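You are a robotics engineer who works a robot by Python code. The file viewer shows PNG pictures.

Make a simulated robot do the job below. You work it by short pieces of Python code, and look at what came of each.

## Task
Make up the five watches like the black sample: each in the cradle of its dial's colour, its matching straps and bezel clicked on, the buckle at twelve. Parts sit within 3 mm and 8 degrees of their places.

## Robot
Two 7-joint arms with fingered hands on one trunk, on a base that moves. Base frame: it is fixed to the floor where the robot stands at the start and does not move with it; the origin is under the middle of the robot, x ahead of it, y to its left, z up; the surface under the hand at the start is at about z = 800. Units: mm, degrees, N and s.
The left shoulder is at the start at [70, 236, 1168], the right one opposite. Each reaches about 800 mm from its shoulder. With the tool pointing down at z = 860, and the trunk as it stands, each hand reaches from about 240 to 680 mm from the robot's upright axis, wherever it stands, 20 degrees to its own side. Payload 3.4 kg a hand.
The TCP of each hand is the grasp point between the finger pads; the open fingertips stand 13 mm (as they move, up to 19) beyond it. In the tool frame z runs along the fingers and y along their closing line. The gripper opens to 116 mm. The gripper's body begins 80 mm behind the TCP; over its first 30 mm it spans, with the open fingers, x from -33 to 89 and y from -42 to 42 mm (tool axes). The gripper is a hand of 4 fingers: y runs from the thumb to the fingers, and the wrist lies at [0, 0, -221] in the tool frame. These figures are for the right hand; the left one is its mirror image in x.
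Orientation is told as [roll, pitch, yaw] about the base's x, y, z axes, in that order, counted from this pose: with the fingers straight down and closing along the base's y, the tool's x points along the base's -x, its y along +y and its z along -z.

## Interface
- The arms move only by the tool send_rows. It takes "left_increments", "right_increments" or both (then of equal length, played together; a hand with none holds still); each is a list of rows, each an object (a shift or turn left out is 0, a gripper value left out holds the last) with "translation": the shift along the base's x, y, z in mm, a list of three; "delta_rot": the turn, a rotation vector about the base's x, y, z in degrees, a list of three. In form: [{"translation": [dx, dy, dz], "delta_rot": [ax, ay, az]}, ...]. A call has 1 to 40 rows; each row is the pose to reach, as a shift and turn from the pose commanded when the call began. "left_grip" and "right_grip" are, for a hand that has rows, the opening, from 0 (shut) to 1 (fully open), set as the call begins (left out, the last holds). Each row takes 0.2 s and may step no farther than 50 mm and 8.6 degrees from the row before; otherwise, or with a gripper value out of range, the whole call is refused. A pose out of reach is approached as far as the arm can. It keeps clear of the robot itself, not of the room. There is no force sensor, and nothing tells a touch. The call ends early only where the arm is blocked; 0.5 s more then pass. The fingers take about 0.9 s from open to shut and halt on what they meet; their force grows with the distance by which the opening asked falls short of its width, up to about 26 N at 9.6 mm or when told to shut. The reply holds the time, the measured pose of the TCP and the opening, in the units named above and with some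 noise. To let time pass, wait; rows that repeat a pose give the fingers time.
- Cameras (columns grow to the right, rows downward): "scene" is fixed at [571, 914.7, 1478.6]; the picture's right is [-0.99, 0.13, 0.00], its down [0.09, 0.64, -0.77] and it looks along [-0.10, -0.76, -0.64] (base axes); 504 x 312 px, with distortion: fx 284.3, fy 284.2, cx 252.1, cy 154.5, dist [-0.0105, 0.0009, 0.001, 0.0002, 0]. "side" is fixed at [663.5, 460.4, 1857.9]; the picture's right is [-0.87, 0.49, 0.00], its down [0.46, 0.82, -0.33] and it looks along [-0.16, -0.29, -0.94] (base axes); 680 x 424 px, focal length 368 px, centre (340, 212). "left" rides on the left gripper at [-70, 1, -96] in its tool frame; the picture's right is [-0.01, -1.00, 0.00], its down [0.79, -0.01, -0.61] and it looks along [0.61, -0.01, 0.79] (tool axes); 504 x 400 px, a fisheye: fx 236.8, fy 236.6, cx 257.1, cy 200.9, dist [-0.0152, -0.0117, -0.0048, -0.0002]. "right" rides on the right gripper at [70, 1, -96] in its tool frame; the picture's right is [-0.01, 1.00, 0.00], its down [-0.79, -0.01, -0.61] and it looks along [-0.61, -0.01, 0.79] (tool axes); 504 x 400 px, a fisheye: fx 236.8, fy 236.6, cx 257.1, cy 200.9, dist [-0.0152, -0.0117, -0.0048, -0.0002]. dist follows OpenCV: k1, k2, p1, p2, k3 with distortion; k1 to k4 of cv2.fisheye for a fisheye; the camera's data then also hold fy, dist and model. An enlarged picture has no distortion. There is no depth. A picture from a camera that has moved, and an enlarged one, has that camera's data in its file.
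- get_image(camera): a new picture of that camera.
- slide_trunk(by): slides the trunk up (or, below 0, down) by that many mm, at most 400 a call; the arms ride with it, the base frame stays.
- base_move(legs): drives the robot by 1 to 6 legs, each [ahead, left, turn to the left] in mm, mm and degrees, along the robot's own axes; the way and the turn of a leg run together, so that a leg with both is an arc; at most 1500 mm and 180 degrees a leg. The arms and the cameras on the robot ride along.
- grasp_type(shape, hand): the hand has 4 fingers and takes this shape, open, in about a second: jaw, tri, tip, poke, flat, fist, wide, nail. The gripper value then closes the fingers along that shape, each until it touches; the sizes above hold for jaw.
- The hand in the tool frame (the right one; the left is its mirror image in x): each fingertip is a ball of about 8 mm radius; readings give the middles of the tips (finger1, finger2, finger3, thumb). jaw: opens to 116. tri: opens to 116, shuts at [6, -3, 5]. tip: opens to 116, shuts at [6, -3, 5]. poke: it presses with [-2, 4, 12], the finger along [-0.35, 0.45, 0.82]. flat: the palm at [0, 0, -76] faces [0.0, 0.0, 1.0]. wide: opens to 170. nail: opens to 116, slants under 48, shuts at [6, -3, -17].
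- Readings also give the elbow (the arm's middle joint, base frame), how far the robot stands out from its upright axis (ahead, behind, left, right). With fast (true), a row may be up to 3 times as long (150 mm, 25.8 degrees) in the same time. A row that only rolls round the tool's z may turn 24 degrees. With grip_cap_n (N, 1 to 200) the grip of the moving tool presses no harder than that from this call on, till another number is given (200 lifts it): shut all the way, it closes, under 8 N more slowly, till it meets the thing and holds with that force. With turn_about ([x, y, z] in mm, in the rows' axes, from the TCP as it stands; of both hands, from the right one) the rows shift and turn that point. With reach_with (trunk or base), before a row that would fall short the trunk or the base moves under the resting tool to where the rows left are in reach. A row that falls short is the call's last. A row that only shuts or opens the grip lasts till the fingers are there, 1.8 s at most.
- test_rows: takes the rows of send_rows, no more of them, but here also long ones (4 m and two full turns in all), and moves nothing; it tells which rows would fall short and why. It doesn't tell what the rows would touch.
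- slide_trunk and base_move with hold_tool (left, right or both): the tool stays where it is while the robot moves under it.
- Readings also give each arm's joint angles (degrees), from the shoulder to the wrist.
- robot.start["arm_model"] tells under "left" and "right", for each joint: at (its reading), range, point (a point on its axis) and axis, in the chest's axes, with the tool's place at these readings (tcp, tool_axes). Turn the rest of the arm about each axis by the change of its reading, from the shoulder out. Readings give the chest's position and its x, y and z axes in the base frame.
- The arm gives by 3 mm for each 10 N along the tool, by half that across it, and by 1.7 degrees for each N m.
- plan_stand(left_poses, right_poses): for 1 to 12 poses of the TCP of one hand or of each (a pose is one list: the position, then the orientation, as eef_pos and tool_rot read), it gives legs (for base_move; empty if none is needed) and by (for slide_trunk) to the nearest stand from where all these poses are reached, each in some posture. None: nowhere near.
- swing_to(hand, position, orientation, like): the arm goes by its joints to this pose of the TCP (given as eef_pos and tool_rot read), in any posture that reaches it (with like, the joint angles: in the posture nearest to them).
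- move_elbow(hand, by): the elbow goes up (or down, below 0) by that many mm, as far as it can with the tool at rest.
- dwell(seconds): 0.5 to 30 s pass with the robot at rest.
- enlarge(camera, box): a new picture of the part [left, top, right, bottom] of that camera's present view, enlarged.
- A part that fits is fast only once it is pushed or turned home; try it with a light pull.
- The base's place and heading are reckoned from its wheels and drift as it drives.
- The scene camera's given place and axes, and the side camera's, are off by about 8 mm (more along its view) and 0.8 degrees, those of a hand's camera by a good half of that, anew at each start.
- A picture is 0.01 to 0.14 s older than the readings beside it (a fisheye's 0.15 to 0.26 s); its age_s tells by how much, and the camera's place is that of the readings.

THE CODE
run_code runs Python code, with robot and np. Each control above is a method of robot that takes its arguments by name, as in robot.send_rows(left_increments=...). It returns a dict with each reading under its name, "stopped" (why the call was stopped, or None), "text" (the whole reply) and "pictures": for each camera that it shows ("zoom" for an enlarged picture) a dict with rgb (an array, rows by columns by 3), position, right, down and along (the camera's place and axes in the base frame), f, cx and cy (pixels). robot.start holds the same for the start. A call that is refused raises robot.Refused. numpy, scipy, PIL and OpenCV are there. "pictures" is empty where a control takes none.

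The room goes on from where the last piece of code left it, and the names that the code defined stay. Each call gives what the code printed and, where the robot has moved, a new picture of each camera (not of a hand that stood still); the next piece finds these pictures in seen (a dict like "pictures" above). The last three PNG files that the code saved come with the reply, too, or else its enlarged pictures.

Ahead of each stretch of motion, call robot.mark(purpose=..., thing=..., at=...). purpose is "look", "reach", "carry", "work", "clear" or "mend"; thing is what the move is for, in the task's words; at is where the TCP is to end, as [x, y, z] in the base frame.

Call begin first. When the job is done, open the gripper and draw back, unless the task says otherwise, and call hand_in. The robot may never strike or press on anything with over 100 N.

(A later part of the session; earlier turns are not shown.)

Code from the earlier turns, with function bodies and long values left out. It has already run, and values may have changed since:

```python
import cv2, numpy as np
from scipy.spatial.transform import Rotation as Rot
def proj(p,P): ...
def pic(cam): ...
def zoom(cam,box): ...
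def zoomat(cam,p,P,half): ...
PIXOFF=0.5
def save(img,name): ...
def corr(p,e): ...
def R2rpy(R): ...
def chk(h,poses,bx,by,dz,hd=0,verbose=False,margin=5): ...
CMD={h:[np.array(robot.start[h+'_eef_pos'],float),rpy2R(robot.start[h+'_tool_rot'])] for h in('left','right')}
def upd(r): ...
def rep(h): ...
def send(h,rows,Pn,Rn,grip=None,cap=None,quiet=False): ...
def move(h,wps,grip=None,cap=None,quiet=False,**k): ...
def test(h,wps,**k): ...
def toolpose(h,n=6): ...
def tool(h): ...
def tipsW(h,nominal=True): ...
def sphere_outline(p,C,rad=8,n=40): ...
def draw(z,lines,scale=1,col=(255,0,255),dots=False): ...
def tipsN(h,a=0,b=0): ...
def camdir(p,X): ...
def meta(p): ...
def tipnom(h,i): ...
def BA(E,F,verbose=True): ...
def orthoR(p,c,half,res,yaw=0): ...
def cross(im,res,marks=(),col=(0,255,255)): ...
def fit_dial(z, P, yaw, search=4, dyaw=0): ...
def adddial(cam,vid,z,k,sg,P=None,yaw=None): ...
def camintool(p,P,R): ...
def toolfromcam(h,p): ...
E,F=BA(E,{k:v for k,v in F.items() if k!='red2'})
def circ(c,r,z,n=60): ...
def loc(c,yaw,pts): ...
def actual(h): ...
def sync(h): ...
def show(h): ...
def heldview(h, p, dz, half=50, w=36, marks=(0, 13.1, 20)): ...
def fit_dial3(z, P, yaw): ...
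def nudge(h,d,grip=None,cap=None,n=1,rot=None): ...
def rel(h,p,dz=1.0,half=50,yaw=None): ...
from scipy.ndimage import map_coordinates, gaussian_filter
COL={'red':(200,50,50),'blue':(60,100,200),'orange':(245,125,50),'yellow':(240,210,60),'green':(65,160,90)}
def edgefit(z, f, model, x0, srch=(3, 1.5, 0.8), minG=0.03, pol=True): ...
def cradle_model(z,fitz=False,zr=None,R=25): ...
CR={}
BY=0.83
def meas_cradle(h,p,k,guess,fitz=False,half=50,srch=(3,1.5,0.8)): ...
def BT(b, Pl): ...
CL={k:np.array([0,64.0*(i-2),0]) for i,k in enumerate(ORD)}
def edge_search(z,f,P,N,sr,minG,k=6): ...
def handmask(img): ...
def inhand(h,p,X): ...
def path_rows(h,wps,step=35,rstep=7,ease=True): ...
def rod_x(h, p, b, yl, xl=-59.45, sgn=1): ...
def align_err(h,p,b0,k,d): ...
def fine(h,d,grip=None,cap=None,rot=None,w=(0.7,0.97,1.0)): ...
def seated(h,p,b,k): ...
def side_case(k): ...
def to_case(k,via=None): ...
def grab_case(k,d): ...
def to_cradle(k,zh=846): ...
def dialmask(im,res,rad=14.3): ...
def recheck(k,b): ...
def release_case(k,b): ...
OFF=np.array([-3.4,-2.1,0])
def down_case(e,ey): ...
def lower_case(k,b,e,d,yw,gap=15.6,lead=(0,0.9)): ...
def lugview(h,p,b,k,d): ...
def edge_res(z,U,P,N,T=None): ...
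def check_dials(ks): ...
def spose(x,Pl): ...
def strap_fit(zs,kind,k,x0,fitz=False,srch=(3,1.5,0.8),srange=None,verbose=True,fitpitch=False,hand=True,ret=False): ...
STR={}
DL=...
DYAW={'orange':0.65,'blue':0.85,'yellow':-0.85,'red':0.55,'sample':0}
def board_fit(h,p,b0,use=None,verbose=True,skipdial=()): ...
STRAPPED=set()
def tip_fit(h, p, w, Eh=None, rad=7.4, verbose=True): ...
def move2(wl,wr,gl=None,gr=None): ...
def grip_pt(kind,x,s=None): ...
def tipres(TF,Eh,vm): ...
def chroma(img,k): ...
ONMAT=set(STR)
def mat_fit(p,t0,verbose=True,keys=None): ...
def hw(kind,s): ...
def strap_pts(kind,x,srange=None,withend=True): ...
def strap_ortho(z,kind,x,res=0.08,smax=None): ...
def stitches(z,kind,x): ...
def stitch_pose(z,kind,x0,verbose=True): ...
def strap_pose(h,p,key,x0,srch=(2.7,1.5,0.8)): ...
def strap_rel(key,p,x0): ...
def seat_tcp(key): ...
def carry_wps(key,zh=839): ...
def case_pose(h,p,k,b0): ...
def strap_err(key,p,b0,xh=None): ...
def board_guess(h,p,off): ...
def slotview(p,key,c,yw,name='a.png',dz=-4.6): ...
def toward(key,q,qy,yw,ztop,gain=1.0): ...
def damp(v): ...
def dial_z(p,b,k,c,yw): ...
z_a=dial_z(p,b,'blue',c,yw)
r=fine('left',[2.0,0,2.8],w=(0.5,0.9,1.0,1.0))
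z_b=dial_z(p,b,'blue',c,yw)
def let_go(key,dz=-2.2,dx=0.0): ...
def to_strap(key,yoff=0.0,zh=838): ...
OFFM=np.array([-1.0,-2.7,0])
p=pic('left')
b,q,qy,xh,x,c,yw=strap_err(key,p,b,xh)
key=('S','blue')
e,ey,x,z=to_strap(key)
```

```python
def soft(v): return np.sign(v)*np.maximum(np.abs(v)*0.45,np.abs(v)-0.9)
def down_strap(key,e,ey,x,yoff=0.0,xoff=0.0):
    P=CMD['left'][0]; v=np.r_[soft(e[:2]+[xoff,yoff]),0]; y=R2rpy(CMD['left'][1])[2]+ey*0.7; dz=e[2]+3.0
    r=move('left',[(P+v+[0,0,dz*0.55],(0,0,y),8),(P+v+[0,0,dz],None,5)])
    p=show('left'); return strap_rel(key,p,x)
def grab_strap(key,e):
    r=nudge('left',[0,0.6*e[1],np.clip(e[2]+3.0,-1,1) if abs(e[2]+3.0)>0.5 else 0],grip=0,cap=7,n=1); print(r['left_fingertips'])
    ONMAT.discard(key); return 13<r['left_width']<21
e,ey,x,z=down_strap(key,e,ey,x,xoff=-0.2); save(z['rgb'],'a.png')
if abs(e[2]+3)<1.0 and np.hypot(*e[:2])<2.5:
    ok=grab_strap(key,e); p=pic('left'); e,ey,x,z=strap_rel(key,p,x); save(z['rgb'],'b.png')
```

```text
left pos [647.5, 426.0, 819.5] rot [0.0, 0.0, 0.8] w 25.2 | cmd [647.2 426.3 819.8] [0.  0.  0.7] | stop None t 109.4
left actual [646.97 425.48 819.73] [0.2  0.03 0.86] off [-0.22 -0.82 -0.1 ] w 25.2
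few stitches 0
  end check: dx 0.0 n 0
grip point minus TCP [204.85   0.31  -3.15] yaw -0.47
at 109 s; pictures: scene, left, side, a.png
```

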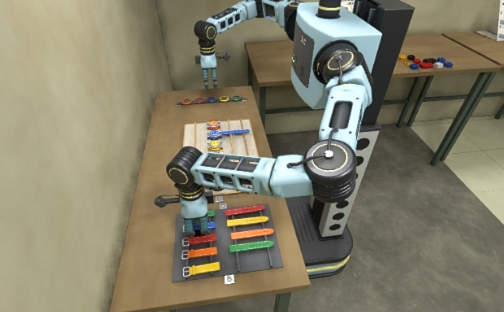

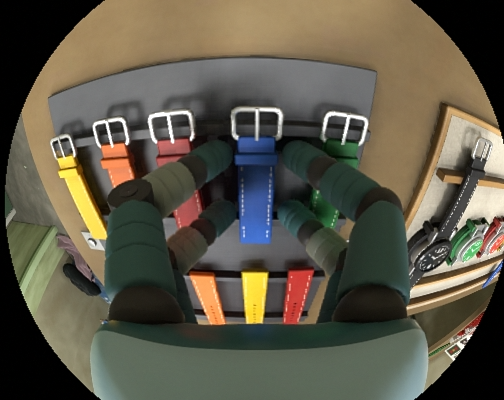

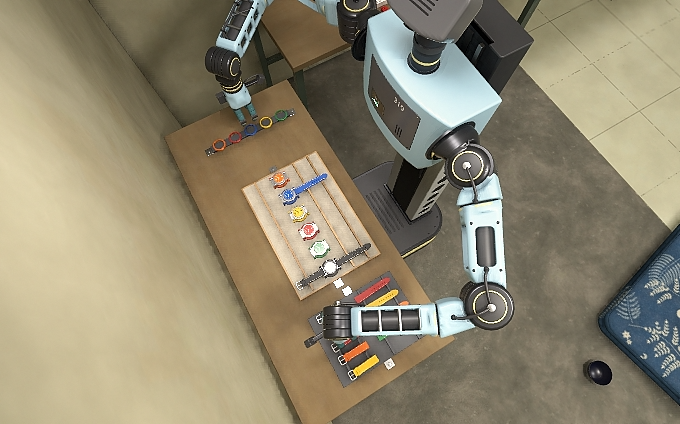

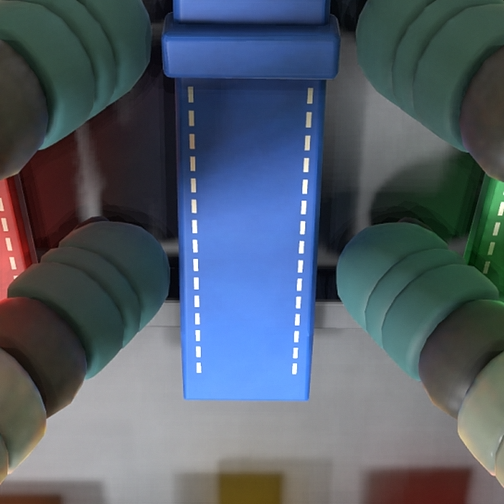

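```python
def stitch_init(z,kind,x0):
    sg=1 if kind=='S' else -1; best=None
    for dy in(0,-1.3,1.3,-2.6,2.6,-3.9,3.9):
        x=np.zeros(6);x[:len(x0)]=x0; x[:3]=spose(x,[-sg*3.0,dy,0]); S_=stitches(z,kind,x)
        if len(S_)<8: continue
        a=S_[S_[:,1]>0];b_=S_[S_[:,1]<0]
        if min(len(a),len(b_))<4: continue
        sc=min(len(a),len(b_))-3*abs(np.median(a[:,1])-np.median(b_[:,1])-14.6)-0.1*abs(dy)
        if best is None or sc>best[0]: best=(sc,x,a,b_)
    if best is None: return None
    sc,x,a,b_=best; sa=np.sort(sg*a[:,0]);sb=np.sort(sg*b_[:,0])
    def first(s):
        for i in range(len(s)-2):
            if abs(s[i+1]-s[i]-3.4)<0.5 and abs(s[i+2]-s[i+1]-3.4)<0.5: return s[i]
        return 99
    s0=min(first(sa),first(sb)); M=np.vstack([a-[0,7.3,0],b_+[0,7.3,0]]); M=M[np.abs(M[:,1]-np.median(M[:,1]))<1.5]; cf=np.polyfit(M[:,0],M[:,1],1)
    xe=sg*(s0-7.7); x[:3]=spose(x,[xe,np.polyval(cf,xe),0]); x[3]+=np.degrees(cf[0]); return x
def strap_pose(h,p,key,x0):
    kind,k=key; pc=corr(p,E[h]); a=proj(pc,spose(x0,[0,0,0])); bb=proj(pc,spose(x0,[58 if kind=='S' else -95,0,0])); c=(a+bb)/2; half=max(42,np.abs(a-bb).max()/2+20)
    l=np.clip(c[0]-half,0,504-2*half);t_=np.clip(c[1]-half,0,400-2*half)
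    z=corr(zoom(h,[l,t_,l+2*half,t_+2*half]),E[h]); x1=stitch_init(z,kind,x0)
    if x1 is None: save(z['rgb'],'fail.png'); raise RuntimeError('strap not found')
    x,n=stitch_pose(z,kind,x1)
    # check of the end edge, along the middle line
    sg=1 if kind=='S' else -1; s=np.arange(-5,5,0.05); f=chroma(z['rgb'],k); v=0
    for yy in(-5,-2,2,5):
        uv=proj(z,spose(x,np.stack([sg*s,0*s+yy,0*s-(0.3 if kind=='S' else 2.6)],1)))-PIXOFF; v=v+map_coordinates(f,[uv[:,1],uv[:,0]],order=1,mode='nearest')
    se=s[5+np.argmax(v[10:]-v[:-10])]
    if abs(se)>0.9: print('  end edge seen at',round(se,2))
    return x,z
p=pic('left'); e,ey,x,z=strap_rel(key,p,[601.5,425.2,816.6,0.64]); save(z['rgb'],'a.png')
if abs(e[2]+3)<1.0 and np.hypot(*e[:2])<2.5:
    ok=grab_strap(key,e); p=pic('left'); e,ey,x,z=strap_rel(key,p,x); save(z['rgb'],'a.png')
```

```text
stitch S [602.77 425.47 816.16   0.75   0.05   0.01] n 28 first 0 rms 0.016
grip point minus TCP [ 0.8   0.59 -3.6 ] yaw -0.1
left pos [647.7, 426.5, 819.8] rot [0.0, 0.0, 0.8] w 18.2 | cmd [647.2 426.6 819.2] [0.  0.  0.7] | stop None t 110.4
[[-19.2, 16.9, 3.7], [19.0, 16.2, 3.8], [19.7, -14.8, 4.6], [-18.8, -15.4, 4.3]]
stitch S [601.36 424.55 816.14   0.61   0.1   -0.71] n 28 first 0 rms 0.014
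grip point minus TCP [ 0.18  0.58 -2.63] yaw -0.17
at 110 s; pictures: scene, left, side, a.png
```

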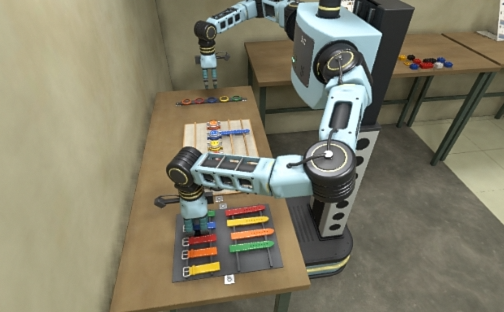

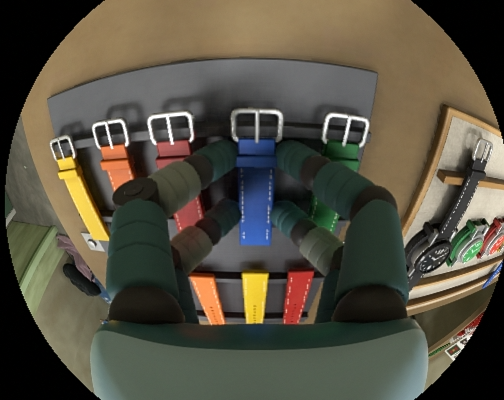

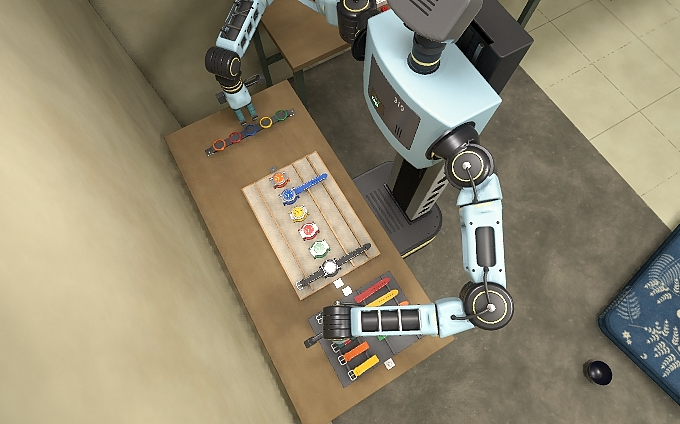

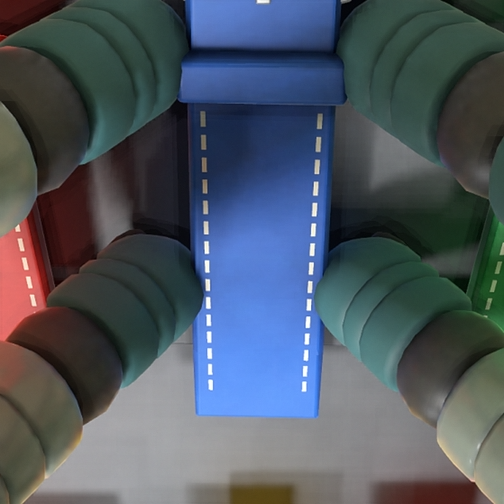

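```python
OFFL=np.array([-2.45,-2.55,0])
def carry_strap(key,x,p,above=6.0):
    kind,k=key; sg=1 if kind=='S' else -1; yh=R2rpy(toolfromcam('left',p)[1])[2]; xh=np.r_[inhand('left',p,x[:3]),x[3]-yh]
    yaw=BY+DYAW[k]; c=loc(CR[k],BY,[DL[k][0],DL[k][1]-CL[k][1],0]); end=loc(c,yaw,[sg*20.95,0,0]); hy=yaw-xh[3]-0.1
    T=loc(end,hy,-xh[:3]*[1,1,0])+OFFL; T[2]=822.9-(xh[2]+0.3)+above
    P=CMD['left'][0]; u=(T-P)*[1,1,0]; u/=np.linalg.norm(u)
    robot.mark(purpose='carry',thing=k+(' buckle' if kind=='S' else ' long')+' strap',at=[float(T[0]),float(T[1]),825.5])
    w=[(P+[0,0,12],None,7),(np.r_[P[:2]+10*u[:2],856],None,22),(np.r_[T[:2]-14*u[:2],862],(0,0,hy),44),(np.r_[T[:2],852],None,14),(np.r_[T[:2],T[2]+7],None,9),(T,None,5)]
    rows,Pn,Rn=path_rows('left',w); tr=robot.test_rows(left_increments=rows)['text']
    if 'every row is in reach' not in tr: print(tr); raise RuntimeError('reach')
    r=send('left',rows,Pn,Rn); p=show('left')
    out=strap_err(key,p,board_guess('left',p,np.array([-2.5,-3,-0.7])),xh); slotview(p,key,out[5],out[6]); return out
b,q,qy,xh,x,c,yw=carry_strap(key,x,p)
```

```text
left pos [657.9, 19.5, 832.1] rot [0.1, 0.1, 1.4] w 18.2 | cmd [657.4  19.9 831.1] [0.  0.  1.4] | stop None t 115.1
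left actual [657.07  18.97 829.22] [0.06 0.1  1.33] off [-0.35 -0.98 -1.93] w 18.2
stitch S [612.34  18.39 826.77   1.21   0.41  -0.17] n 28 first 0 rms 0.016
board [590.55  83.13 815.42   0.59] [('orange', 10, 10), ('blue', 0, 1), ('yellow', 1, 1)] dials [('b', 0.11), ('r', 0.03)]
own dial minus expected [-0.11  0.03  0.  ] 0.0 score 1.0
in hand [-44.74   0.46  -2.45  -0.12] | end from dial [21.49 -1.1   0.45] yaw 0.12 pitch 0.41 roll -0.17
at 115 s; pictures: scene, left, side, a.png
```

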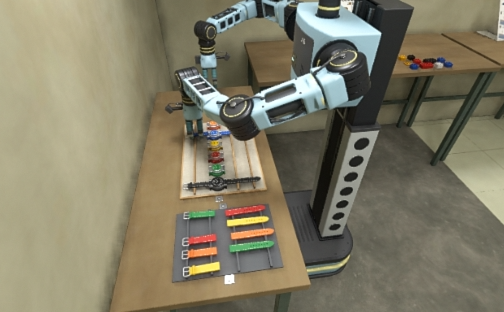

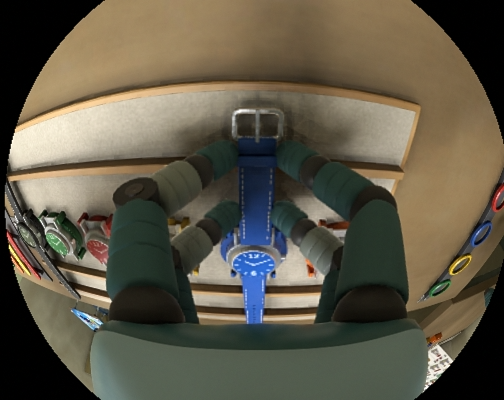

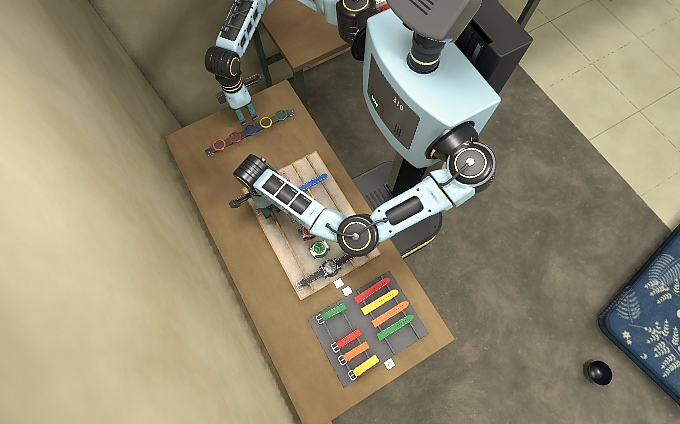

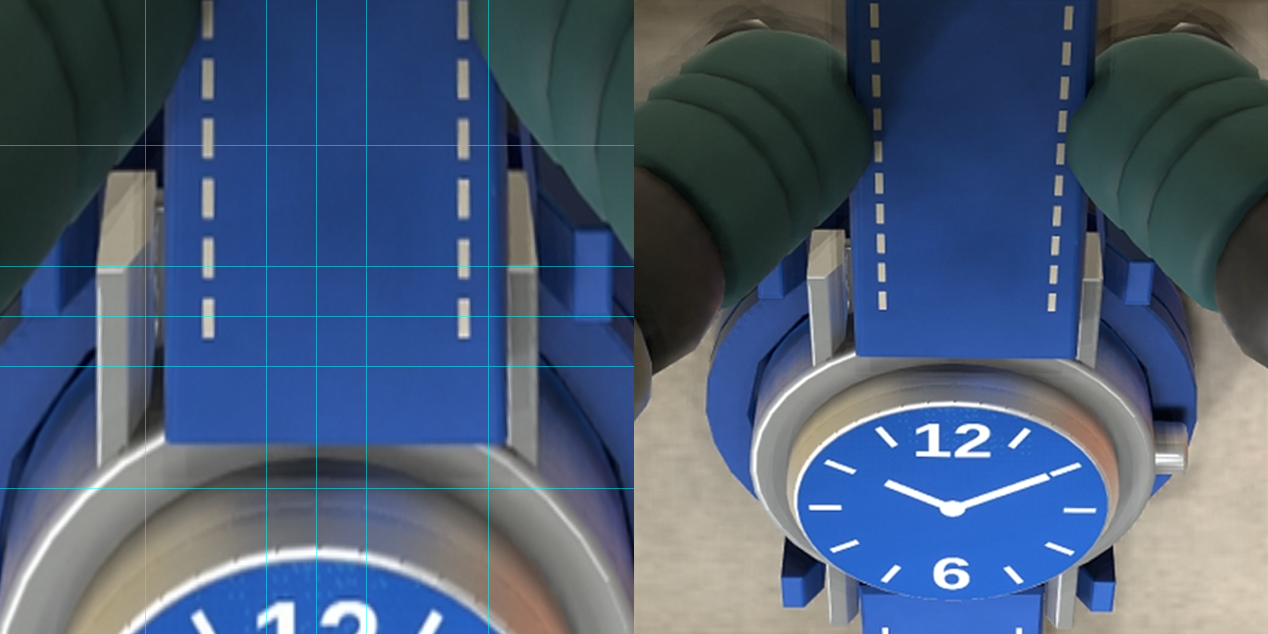

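```python
def into_slot(key,b,q,qy,xh,yw,ztop=-4.9):
    sg=1 if key[0]=='S' else -1; v=Rot.from_euler('z',yw,degrees=True).apply([sg*21.05-q[0],-q[1],0]); v[:2]=np.sign(v[:2])*np.maximum(np.abs(v[:2])*0.6,np.abs(v[:2])-0.6); dz=ztop-q[2]; P=CMD['left'][0]
    robot.mark(purpose='work',thing=key[1]+(' buckle' if key[0]=='S' else ' long')+' strap',at=[float(t) for t in P+v+[0,0,dz-3]])
    r=move('left',[(P+v+[0,0,dz*0.3],None,1.8),(P+v+[0,0,dz],None,2.5)])
    p=show('left'); out=strap_err(key,p,b,xh); slotview(p,key,out[5],out[6]); return out
b,q,qy,xh,x,c,yw=into_slot(key,b,q,qy,xh,yw)
```

```text
left pos [656.7, 19.9, 825.3] rot [0.1, 0.1, 1.4] w 18.2 | cmd [657.1  20.6 825.8] [0.  0.  1.4] | stop None t 116.3
left actual [656.99  19.31 824.8 ] [0.17 0.09 1.29] off [-0.16 -1.29 -1.  ] w 18.2
stitch S [612.26  18.75 822.35   1.17   0.4   -0.06] n 28 first 0 rms 0.016
  end edge seen at -2.45
board [590.66  82.24 816.14   0.68] [('orange', 8, 8), ('blue', 1, 2), ('yellow', 2, 2)] dials [('b', 0.06), ('r', 0.02)]
own dial minus expected [-0.07 -0.01  0.  ] 0.0 score 1.0
in hand [-44.73   0.44  -2.45  -0.12] | end from dial [21.19  0.17 -4.68] yaw -0.01 pitch 0.4 roll -0.06
at 116 s; pictures: scene, left, side, a.png
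```

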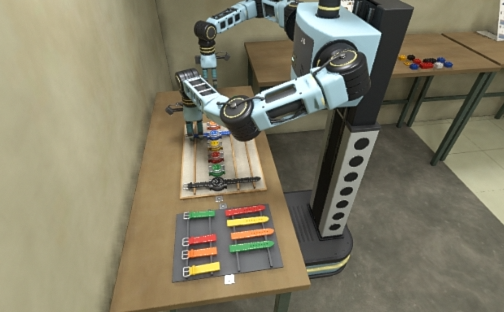

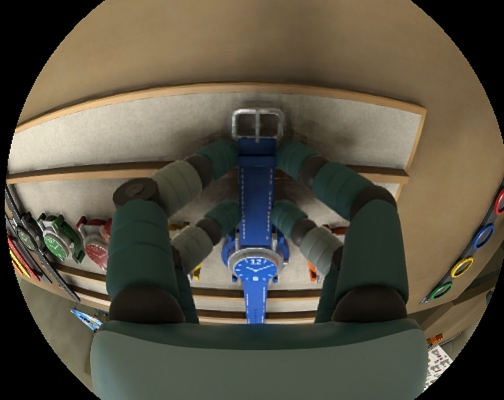

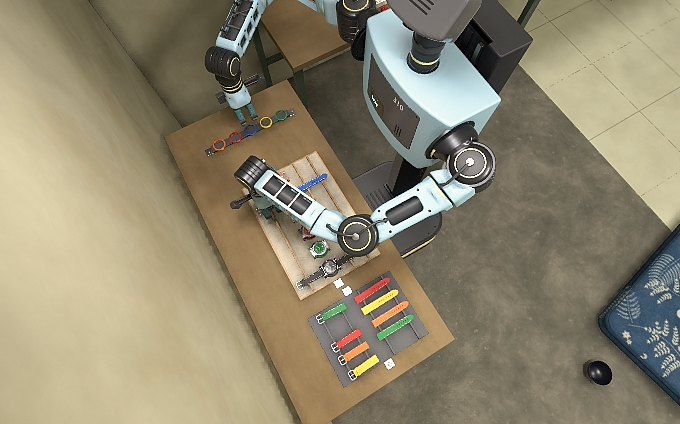

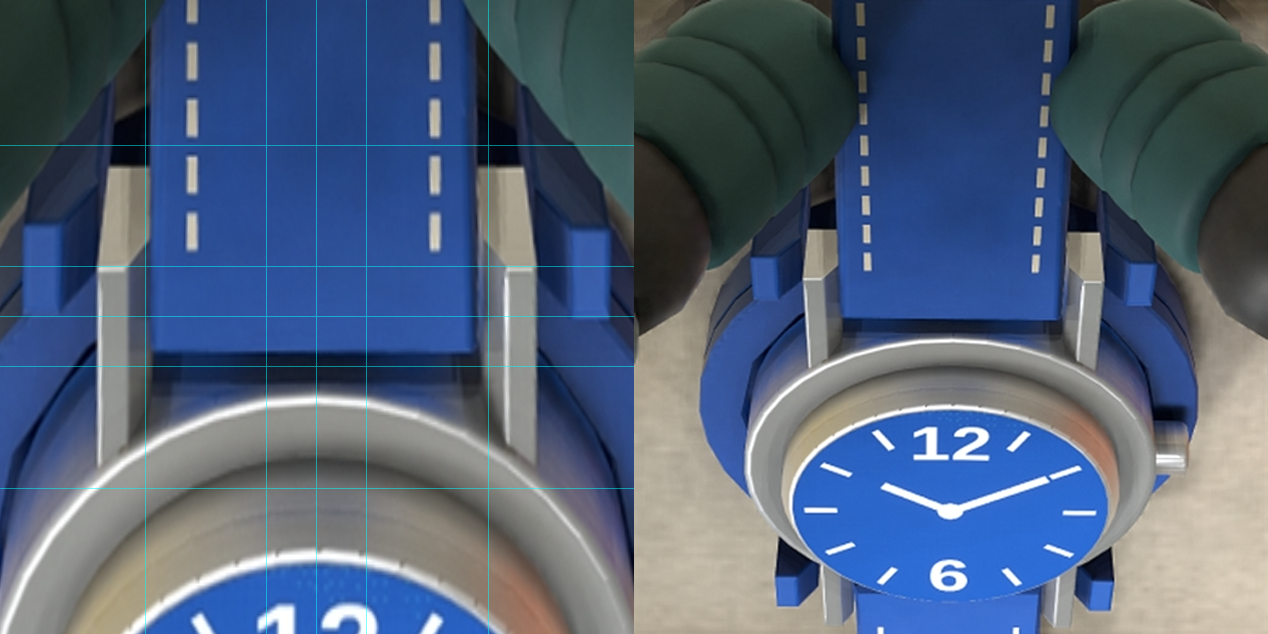

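```python
def press_strap(key,b,q,xh,depth=2.7,lean=1.0):
    sg=1 if key[0]=='S' else -1; k=key[1]; dx=np.clip(sg*20.95-q[0],-0.4,0.4)
    r=fine('left',[dx,-0.5*q[1],-depth-(q[2]+5.0)*0.7],grip=0,cap=16,rot=[0,-sg*lean,0],w=(0.15,0.6,0.95,1.0))
    p=show('left'); out=strap_err(key,p,b,xh); b,q,qy,xh,x,c,yw=out; slotview(p,key,c,yw); return out
def dial_h(p,b,c,yw):
    z=corr(zoomat('left',corr(p,E['left']),c,46),E['left']); Q,y,sc=fit_dial3(z,c,yw); return Q-b[:3],sc,Q
def try_strap(key,b,xh,up,lean=1.0):
    sg=1 if key[0]=='S' else -1
    r=fine('left',[0,0,up],rot=[0,sg*lean,0],w=(0.5,0.9,1.0,1.0))
    p=show('left'); out=strap_err(key,p,b,xh); b,q,qy,xh,x,c,yw=out; slotview(p,key,c,yw,'b.png'); return out,p
def state(key,p,b,x,c,yw):
    D,sc,Q=dial_h(p,b,c,yw); print('   dial on board',D.round(2),round(sc,2),'| strap end on board',(x[:3]-b[:3]).round(2),'| end minus dial',(x[:3]-Q).round(2))
b,q,qy,xh,x,c,yw=press_strap(key,b,q,xh); state(key,pic('left'),b,x,c,yw)
(b,q,qy,xh,x,c,yw),p=try_strap(key,b,xh,5.0); state(key,p,b,x,c,yw)
```

```text
left pos [657.8, 21.3, 824.0] rot [0.0, -0.7, 1.2] w 18.8 | cmd [656.9  20.5 822.9] [-0.  -1.   1.4] | stop None t 117.2
left actual [655.97  20.19 825.01] [ 0.16 -0.74  1.23] off [-0.94 -0.32  2.13] w 18.8
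stitch S [611.25  19.18 822.82   1.8   -0.11  -0.  ] n 27 first 0 rms 0.067
  end edge seen at -2.5
board [589.89  83.01 816.88   0.66] [('orange', 7, 7), ('blue', 3, 3), ('yellow', 2, 2)] dials [('b', 0.03), ('r', 0.01)]
own dial minus expected [-0.04 -0.07  0.  ] -0.15 score 0.99
in hand [-44.74  -0.05  -2.19   0.57] | end from dial [20.95 -0.05 -4.96] yaw 0.79 pitch -0.11 roll -0.0
   dial on board [ -0.36 -64.18  10.34] 1.0 | strap end on board [ 21.36 -63.83   5.94] | end minus dial [21.72  0.34 -4.4 ]
left pos [656.8, 20.7, 828.0] rot [0.2, -0.2, 1.3] w 18.8 | cmd [656.9  20.5 827.9] [0.  0.  1.4] | stop None t 118.1
left actual [657.32  20.14 828.16] [ 0.26 -0.11  1.23] off [ 0.41 -0.38  0.28] w 18.8
stitch S [612.51  19.15 825.43   1.69  -0.48  -0.07] n 25 first 0 rms 0.055
  end edge seen at -2.35
board [591.11  82.87 818.12   0.59] [('orange', 8, 8), ('blue', 2, 3), ('yellow', 3, 3)] dials [('b', 0.81), ('r', 0.03)]
own dial minus expected [-1.39 -0.01  0.  ] -0.15 score 0.99
in hand [-44.82  -0.03  -2.72   0.46] | end from dial [22.41  0.01 -3.58] yaw 0.75 pitch -0.48 roll -0.07
   dial on board [ -1.12 -64.13  10.85] 0.99 | strap end on board [ 21.4  -63.72   7.32] | end minus dial [22.52  0.41 -3.54]
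at 118 s; pictures: scene, side, a.png, b.png
```

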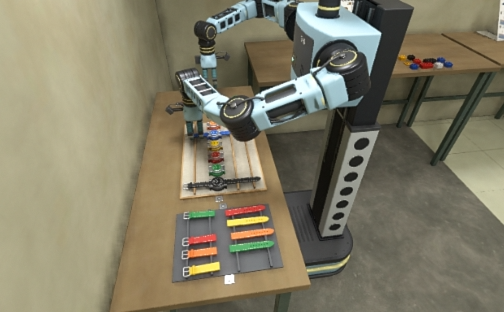

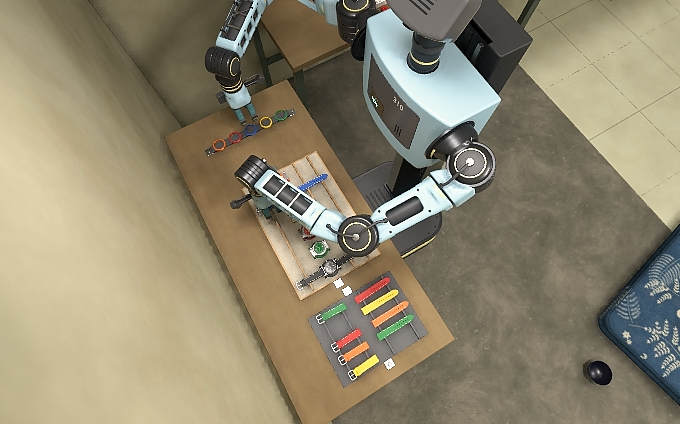

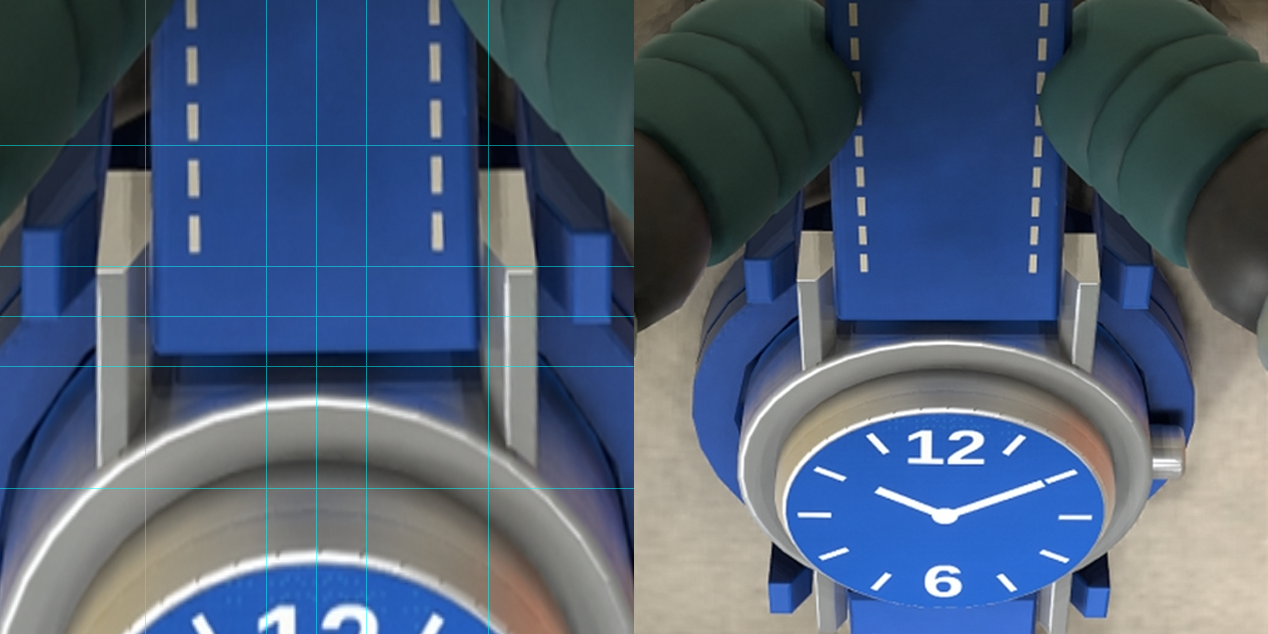

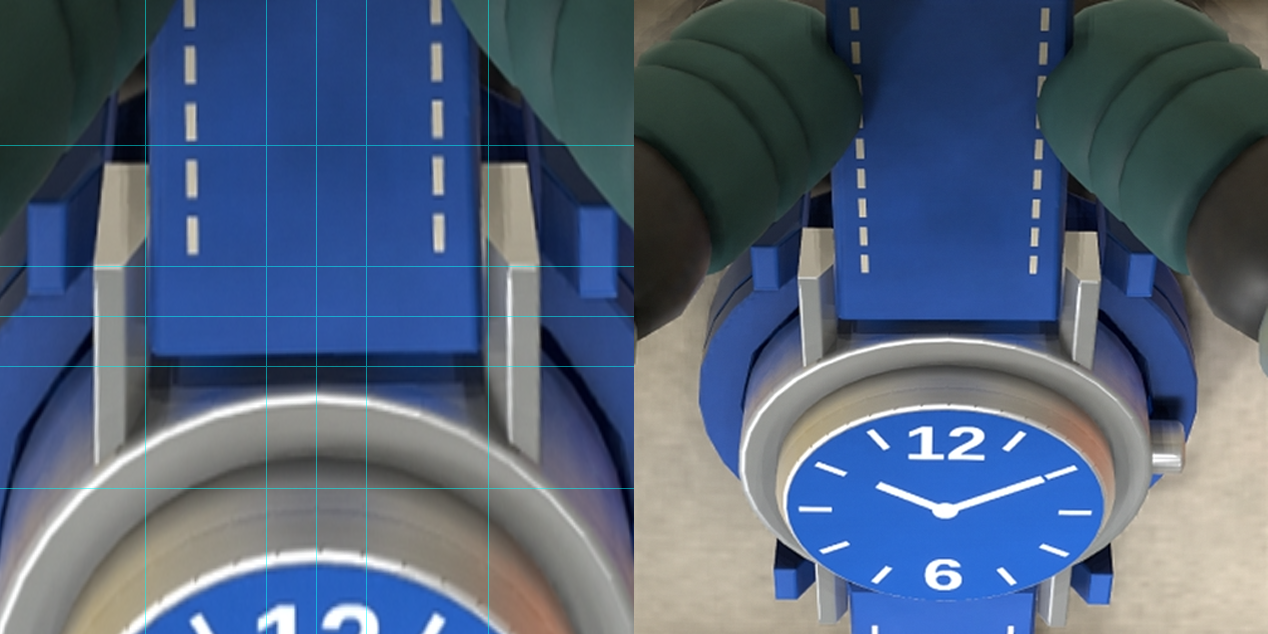

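```python
def update_case(k,b,c,yw):
    DL[k][:2]=Rot.from_euler('z',-b[3],degrees=True).apply(c-b[:3])[:2]; DYAW[k]=yw-b[3]; print(k,'dial now',DL[k].round(2),round(DYAW[k],2))
def finish(key,b,xh,dz=-2.4):
    let_go(key,dz=dz); p=pic('left'); b,q,qy,xh,x,c,yw=strap_err(key,p,b,xh); update_case(key[1],b,c,yw); STRAPPED.add(key[1])
finish(key,b,xh)
key=('L','green'); e,ey,x,z=to_strap(key,yoff=1.8); save(z['rgb'],'a.png')
```

```text
left pos [656.3, 20.4, 825.9] rot [0.2, -0.2, 1.4] w 18.8 | cmd [656.9  20.5 825.5] [0.  0.  1.4] | stop None t 118.7
left pos [656.2, 20.4, 826.0] rot [0.2, -0.2, 1.3] w 22.6 | cmd [656.9  20.5 825.5] [0.  0.  1.4] | stop None t 119.4
stitch S [612.56  18.66 823.2    1.79  -0.03  -0.04] n 28 first 0 rms 0.014
  end edge seen at -2.1
board [590.74  82.4  816.74   0.59] [('orange', 9, 9), ('blue', 1, 3), ('yellow', 5, 5)] dials [('b', 0.02)]
own dial minus expected [-0.03 -0.    0.  ] 0.0 score 1.0
in hand [-44.55   0.01  -2.6    0.5 ] | end from dial [21.48 -0.06 -4.44] yaw 0.7 pitch -0.03 roll -0.04
blue dial now [ -0.31 -64.09  10.9 ] 0.5
left pos [523.6, 504.2, 837.1] rot [0.1, -0.1, 0.2] w 22.9 | cmd [522.5 504.7 838. ] [0.  0.  0.4] | stop None t 124.2
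left actual [523.16 503.53 838.16] [ 0.04 -0.04  0.19] off [ 0.71 -1.13  0.16] w 22.9
stitch L [568.46 502.64 816.35   0.63   0.08  -0.09] n 56 first 0 rms 0.025
grip point minus TCP [ -1.2   -1.4  -21.74] yaw 0.43
at 124 s; pictures: scene, left, side, a.png
```

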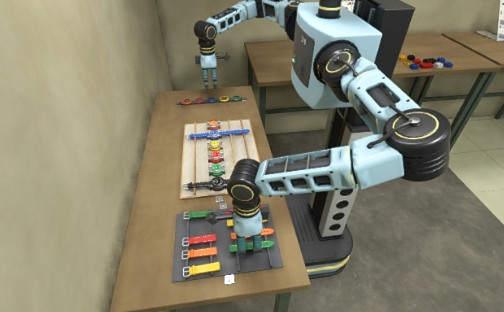

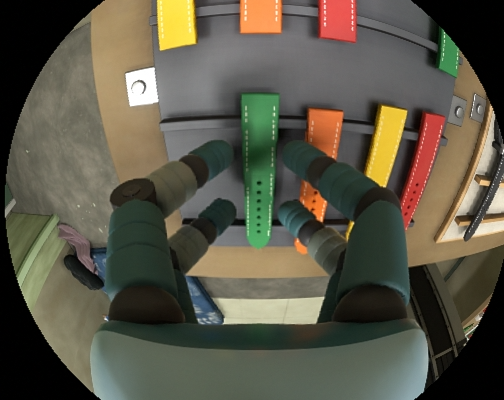

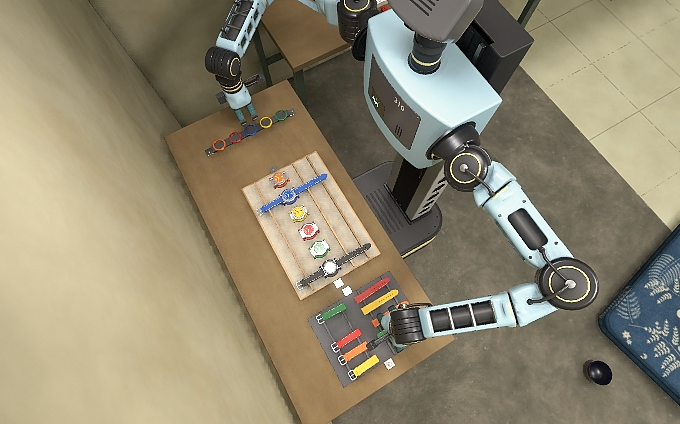

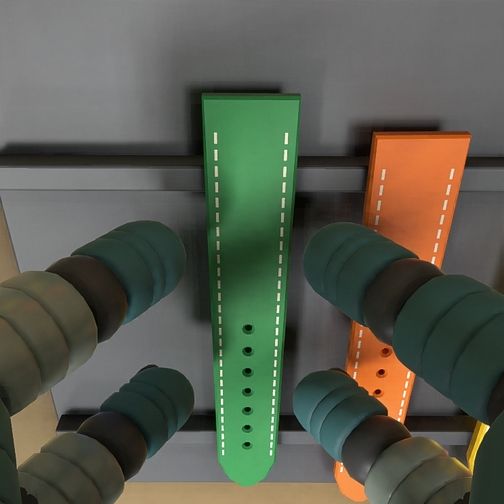

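```python
def pick_and_carry(key,e,ey,x,yoff=0.0,xoff=0.0):
    e,ey,x,z=down_strap(key,e,ey,x,yoff=yoff,xoff=xoff); save(z['rgb'],'c.png')
    if not(abs(e[2]+3)<1.0 and np.hypot(*e[:2])<3.2): raise RuntimeError('not placed')
    if not grab_strap(key,e): raise RuntimeError('grip')
    p=pic('left'); e,ey,x,z=strap_rel(key,p,x); save(z['rgb'],'c.png')
    if abs(e[2]+2.7)>1.0 or abs(x[5])>4: raise RuntimeError('grip pose')
    x=x.copy(); x[3]-=0.6   # the dial template reads 0.6 deg less than the lugs' direction
    return carry_strap(key,x,p)
b,q,qy,xh,x,c,yw=pick_and_carry(key,e,ey,x,yoff=1.8)
```

```text
left pos [523.1, 504.8, 819.9] rot [0.0, -0.1, 0.8] w 22.9 | cmd [521.9 504.8 819.3] [0.  0.  0.7] | stop None t 125.4
left actual [522.3  502.97 820.34] [ 0.06 -0.05  0.68] off [ 0.39 -1.87  1.08] w 22.9
stitch L [568.9  502.15 816.93   0.6   -0.04  -0.06] n 56 first 0 rms 0.025
grip point minus TCP [ 0.1  -1.3  -3.44] yaw -0.08
left pos [522.3, 503.8, 819.7] rot [0.1, -0.1, 0.8] w 14.0 | cmd [521.9 504.1 819.3] [0.  0.  0.7] | stop None t 126.4
[[-18.8, 15.2, 5.2], [19.6, 14.2, 4.8], [19.1, -16.1, 5.8], [-19.8, -14.6, 4.5]]
stitch L [568.88 503.68 816.9    1.73  -0.09  -0.05] n 56 first 0 rms 0.023
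grip point minus TCP [ 0.21 -0.42 -2.98] yaw 0.96
left pos [521.6, 209.9, 832.6] rot [0.1, -0.1, 0.8] w 13.9 | cmd [521.3 209.5 831.5] [0.  0.  0.7] | stop None t 129.9
left actual [520.09 207.6  832.55] [ 0.27 -0.04  0.78] off [-1.19 -1.88  1.05] w 13.9
stitch L [566.9  208.87 829.41   2.     0.25  -0.25] n 56 first 0 rms 0.053
board [590.34  81.93 817.42   0.74] [('yellow', 20, 20), ('red', 2, 2)] dials [('y', 0.04), ('r', 0.06), ('s', 0.11), ('g', 0.18)]
own dial minus expected [-0.05 -0.13  0.  ] 0.0 score 0.86
in hand [46.83  0.64 -3.14  1.22] | end from dial [-21.5   -0.36   1.09] yaw 0.91 pitch 0.25 roll -0.25
at 130 s; pictures: scene, left, side, c.png, a.png
```

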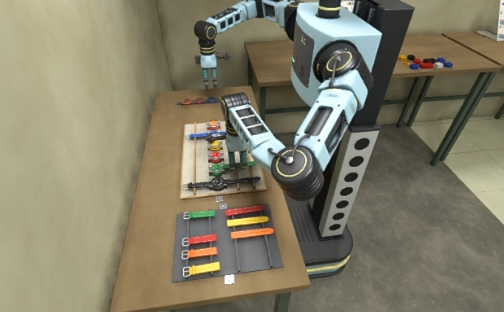

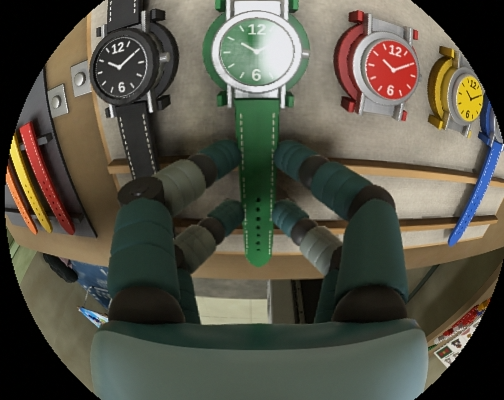

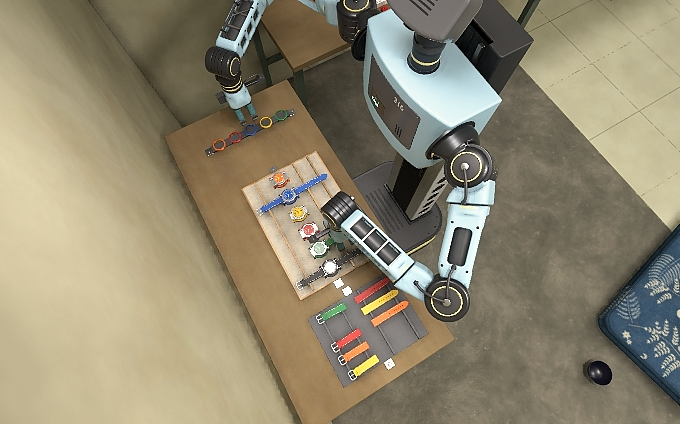

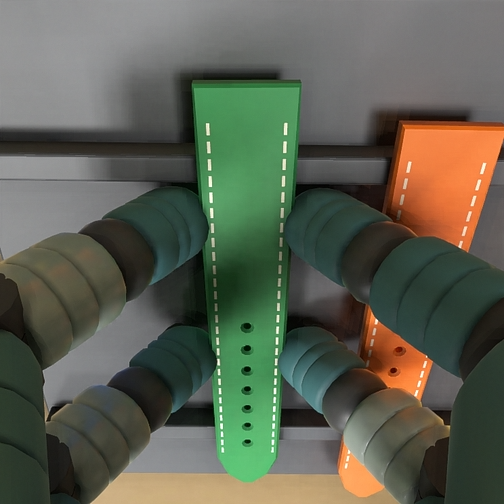

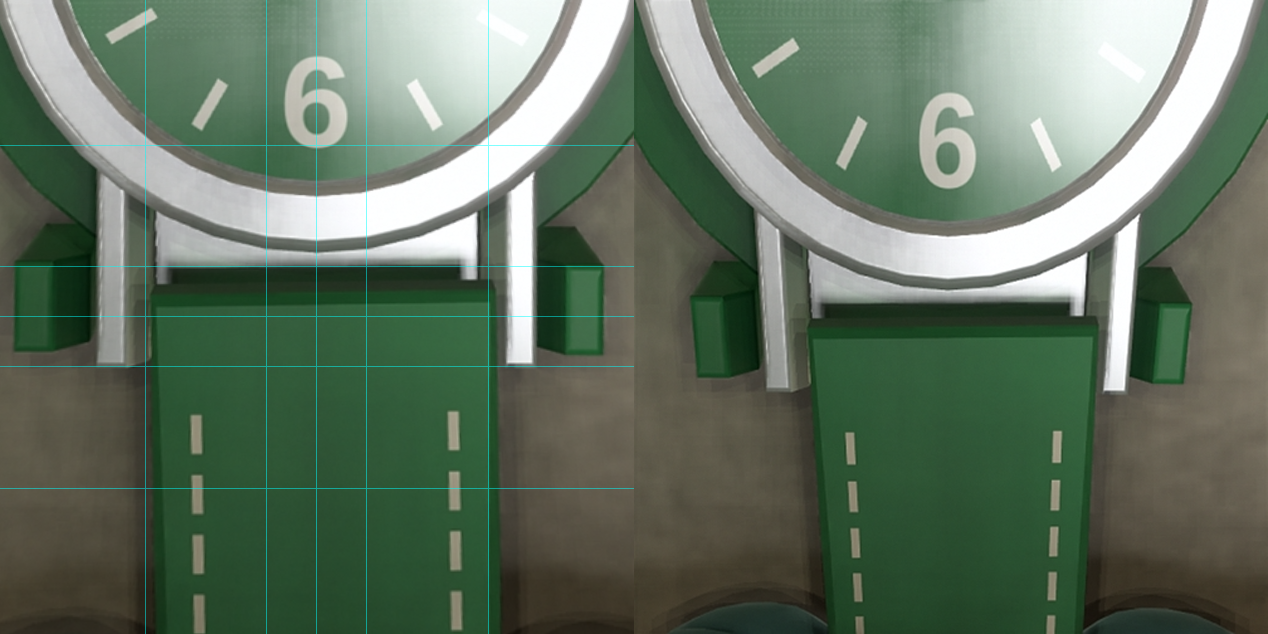

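```python
COL['sample']=(60,60,60)
p=pic('left'); cs=BT(b,DL['sample']); zs=corr(zoomat('left',corr(p,E['left']),loc(cs,b[3],[-25,0,-3]),55),E['left']); Qs,ys,_=fit_dial(zs,cs,b[3])
xs,n=stitch_pose(zs,'L',np.r_[loc(Qs,ys,[-20.95,0,-5]),ys]); print('sample strap',(xs[:3]-Qs).round(2),round(xs[3]-ys,2),'dial yaw on board',round(ys-b[3],2))
def attached(key,p,b,x,c,yw):
    # end-to-dial relation, if the dial has risen with the strap
    z=corr(zoomat('left',corr(p,E['left']),c,46),E['left']); o=np.array(z['position']); zz=x[2]+4.96; Q=o+(c-o)*(zz-o[2])/(c[2]-o[2])
    Q3,y3,sc=fit_dial3(z,c,yw)
    print('   end rose',round(x[2]-b[2]-5.94,2),'| end-dial x if risen',round((x[0]-Q[0]),2),'| dial z by size',round(Q3[2]-b[2],2),round(sc,2))
def seat_strap(key,b,q,qy,xh,yw):
    b,q,qy,xh,x,c,yw=into_slot(key,b,q,qy,xh,yw)
    if q[2]>-4.1 or abs(q[1])>0.7 or abs(abs(q[0])-21)>1.0: print('NOT IN SLOT'); return b,q,qy,xh,x,c,yw
    b,q,qy,xh,x,c,yw=press_strap(key,b,q,xh); attached(key,pic('left'),b,x,c,yw)
    (b,q,qy,xh,x,c,yw),p=try_strap(key,b,xh,4.8); attached(key,p,b,x,c,yw); return b,q,qy,xh,x,c,yw
b,q,qy,xh,x,c,yw=seat_strap(key,b,q,qy,xh,yw)
```

```text
stitch L [566.99 273.71 823.49   0.69  -0.05   0.11] n 23 first 0 rms 0.096
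sample strap [-20.93  -0.31  -4.82] -0.04 dial yaw on board 0.0
left pos [521.9, 210.8, 825.6] rot [0.1, -0.1, 0.8] w 13.9 | cmd [521.5 209.7 825.5] [0.  0.  0.7] | stop None t 131.2
left actual [521.02 208.34 825.07] [ 0.23 -0.18  0.77] off [-0.52 -1.36 -0.44] w 13.9
stitch L [567.83 209.69 822.31   2.05  -0.11  -0.3 ] n 56 first 0 rms 0.065
board [590.06  82.06 816.48   0.72] [('yellow', 20, 20), ('red', 7, 7)] dials [('y', 0.02), ('r', 0.07), ('s', 0.07), ('g', 0.1)]
own dial minus expected [-0.08 -0.07  0.  ] -0.15 score 0.91
in hand [46.82  0.71 -2.76  1.28] | end from dial [-20.3    0.19  -5.07] yaw 1.13 pitch -0.11 roll -0.3
left pos [521.8, 209.2, 824.3] rot [-0.2, 0.8, 1.0] w 14.9 | cmd [521.1 209.6 822.9] [0.  1.  0.7] | stop None t 132.1
left actual [521.05 207.12 825.84] [0.01 0.76 0.89] off [-0.09 -2.5   2.98] w 14.9
stitch L [567.84 208.54 823.6    2.06   0.14  -0.14] n 52 first 0 rms 0.074
board [590.72  81.21 817.75   0.76] [('yellow', 20, 20), ('red', 10, 10)] dials [('y', 0.03), ('r', 0.09), ('s', 0.04), ('g', 0.1)]
own dial minus expected [-0.12 -0.02  0.  ] 0.15 score 0.91
in hand [46.8   0.7  -2.24  1.18] | end from dial [-20.82  -0.02  -5.05] yaw 0.8 pitch 0.14 roll -0.14
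   end rose -0.09 | end-dial x if risen -20.81 | dial z by size 10.39 0.91
left pos [520.2, 208.8, 827.8] rot [-0.1, 0.0, 0.7] w 14.9 | cmd [521.1 209.6 827.7] [0.  0.  0.7] | stop None t 133.7
left actual [520.77 208.83 827.91] [-0.07  0.08  0.61] off [-0.37 -0.78  0.25] w 14.9
stitch L [567.64 209.86 824.99   1.61   0.53  -0.75] n 51 first 0 rms 0.068
board [590.46  83.07 816.79   0.67] [('yellow', 20, 20), ('red', 5, 6)] dials [('y', 0.01), ('r', 0.06), ('s', 0.08), ('g', 0.7)]
own dial minus expected [-0.09 -0.71  0.  ] -0.15 score 0.9
in hand [46.88  0.53 -2.93  1.  ] | end from dial [-20.99  -0.02  -2.71] yaw 0.73 pitch 0.53 roll -0.75
   end rose 2.25 | end-dial x if risen -21.04 | dial z by size 12.66 0.9
at 134 s; pictures: scene, left, side, a.png, b.png
```

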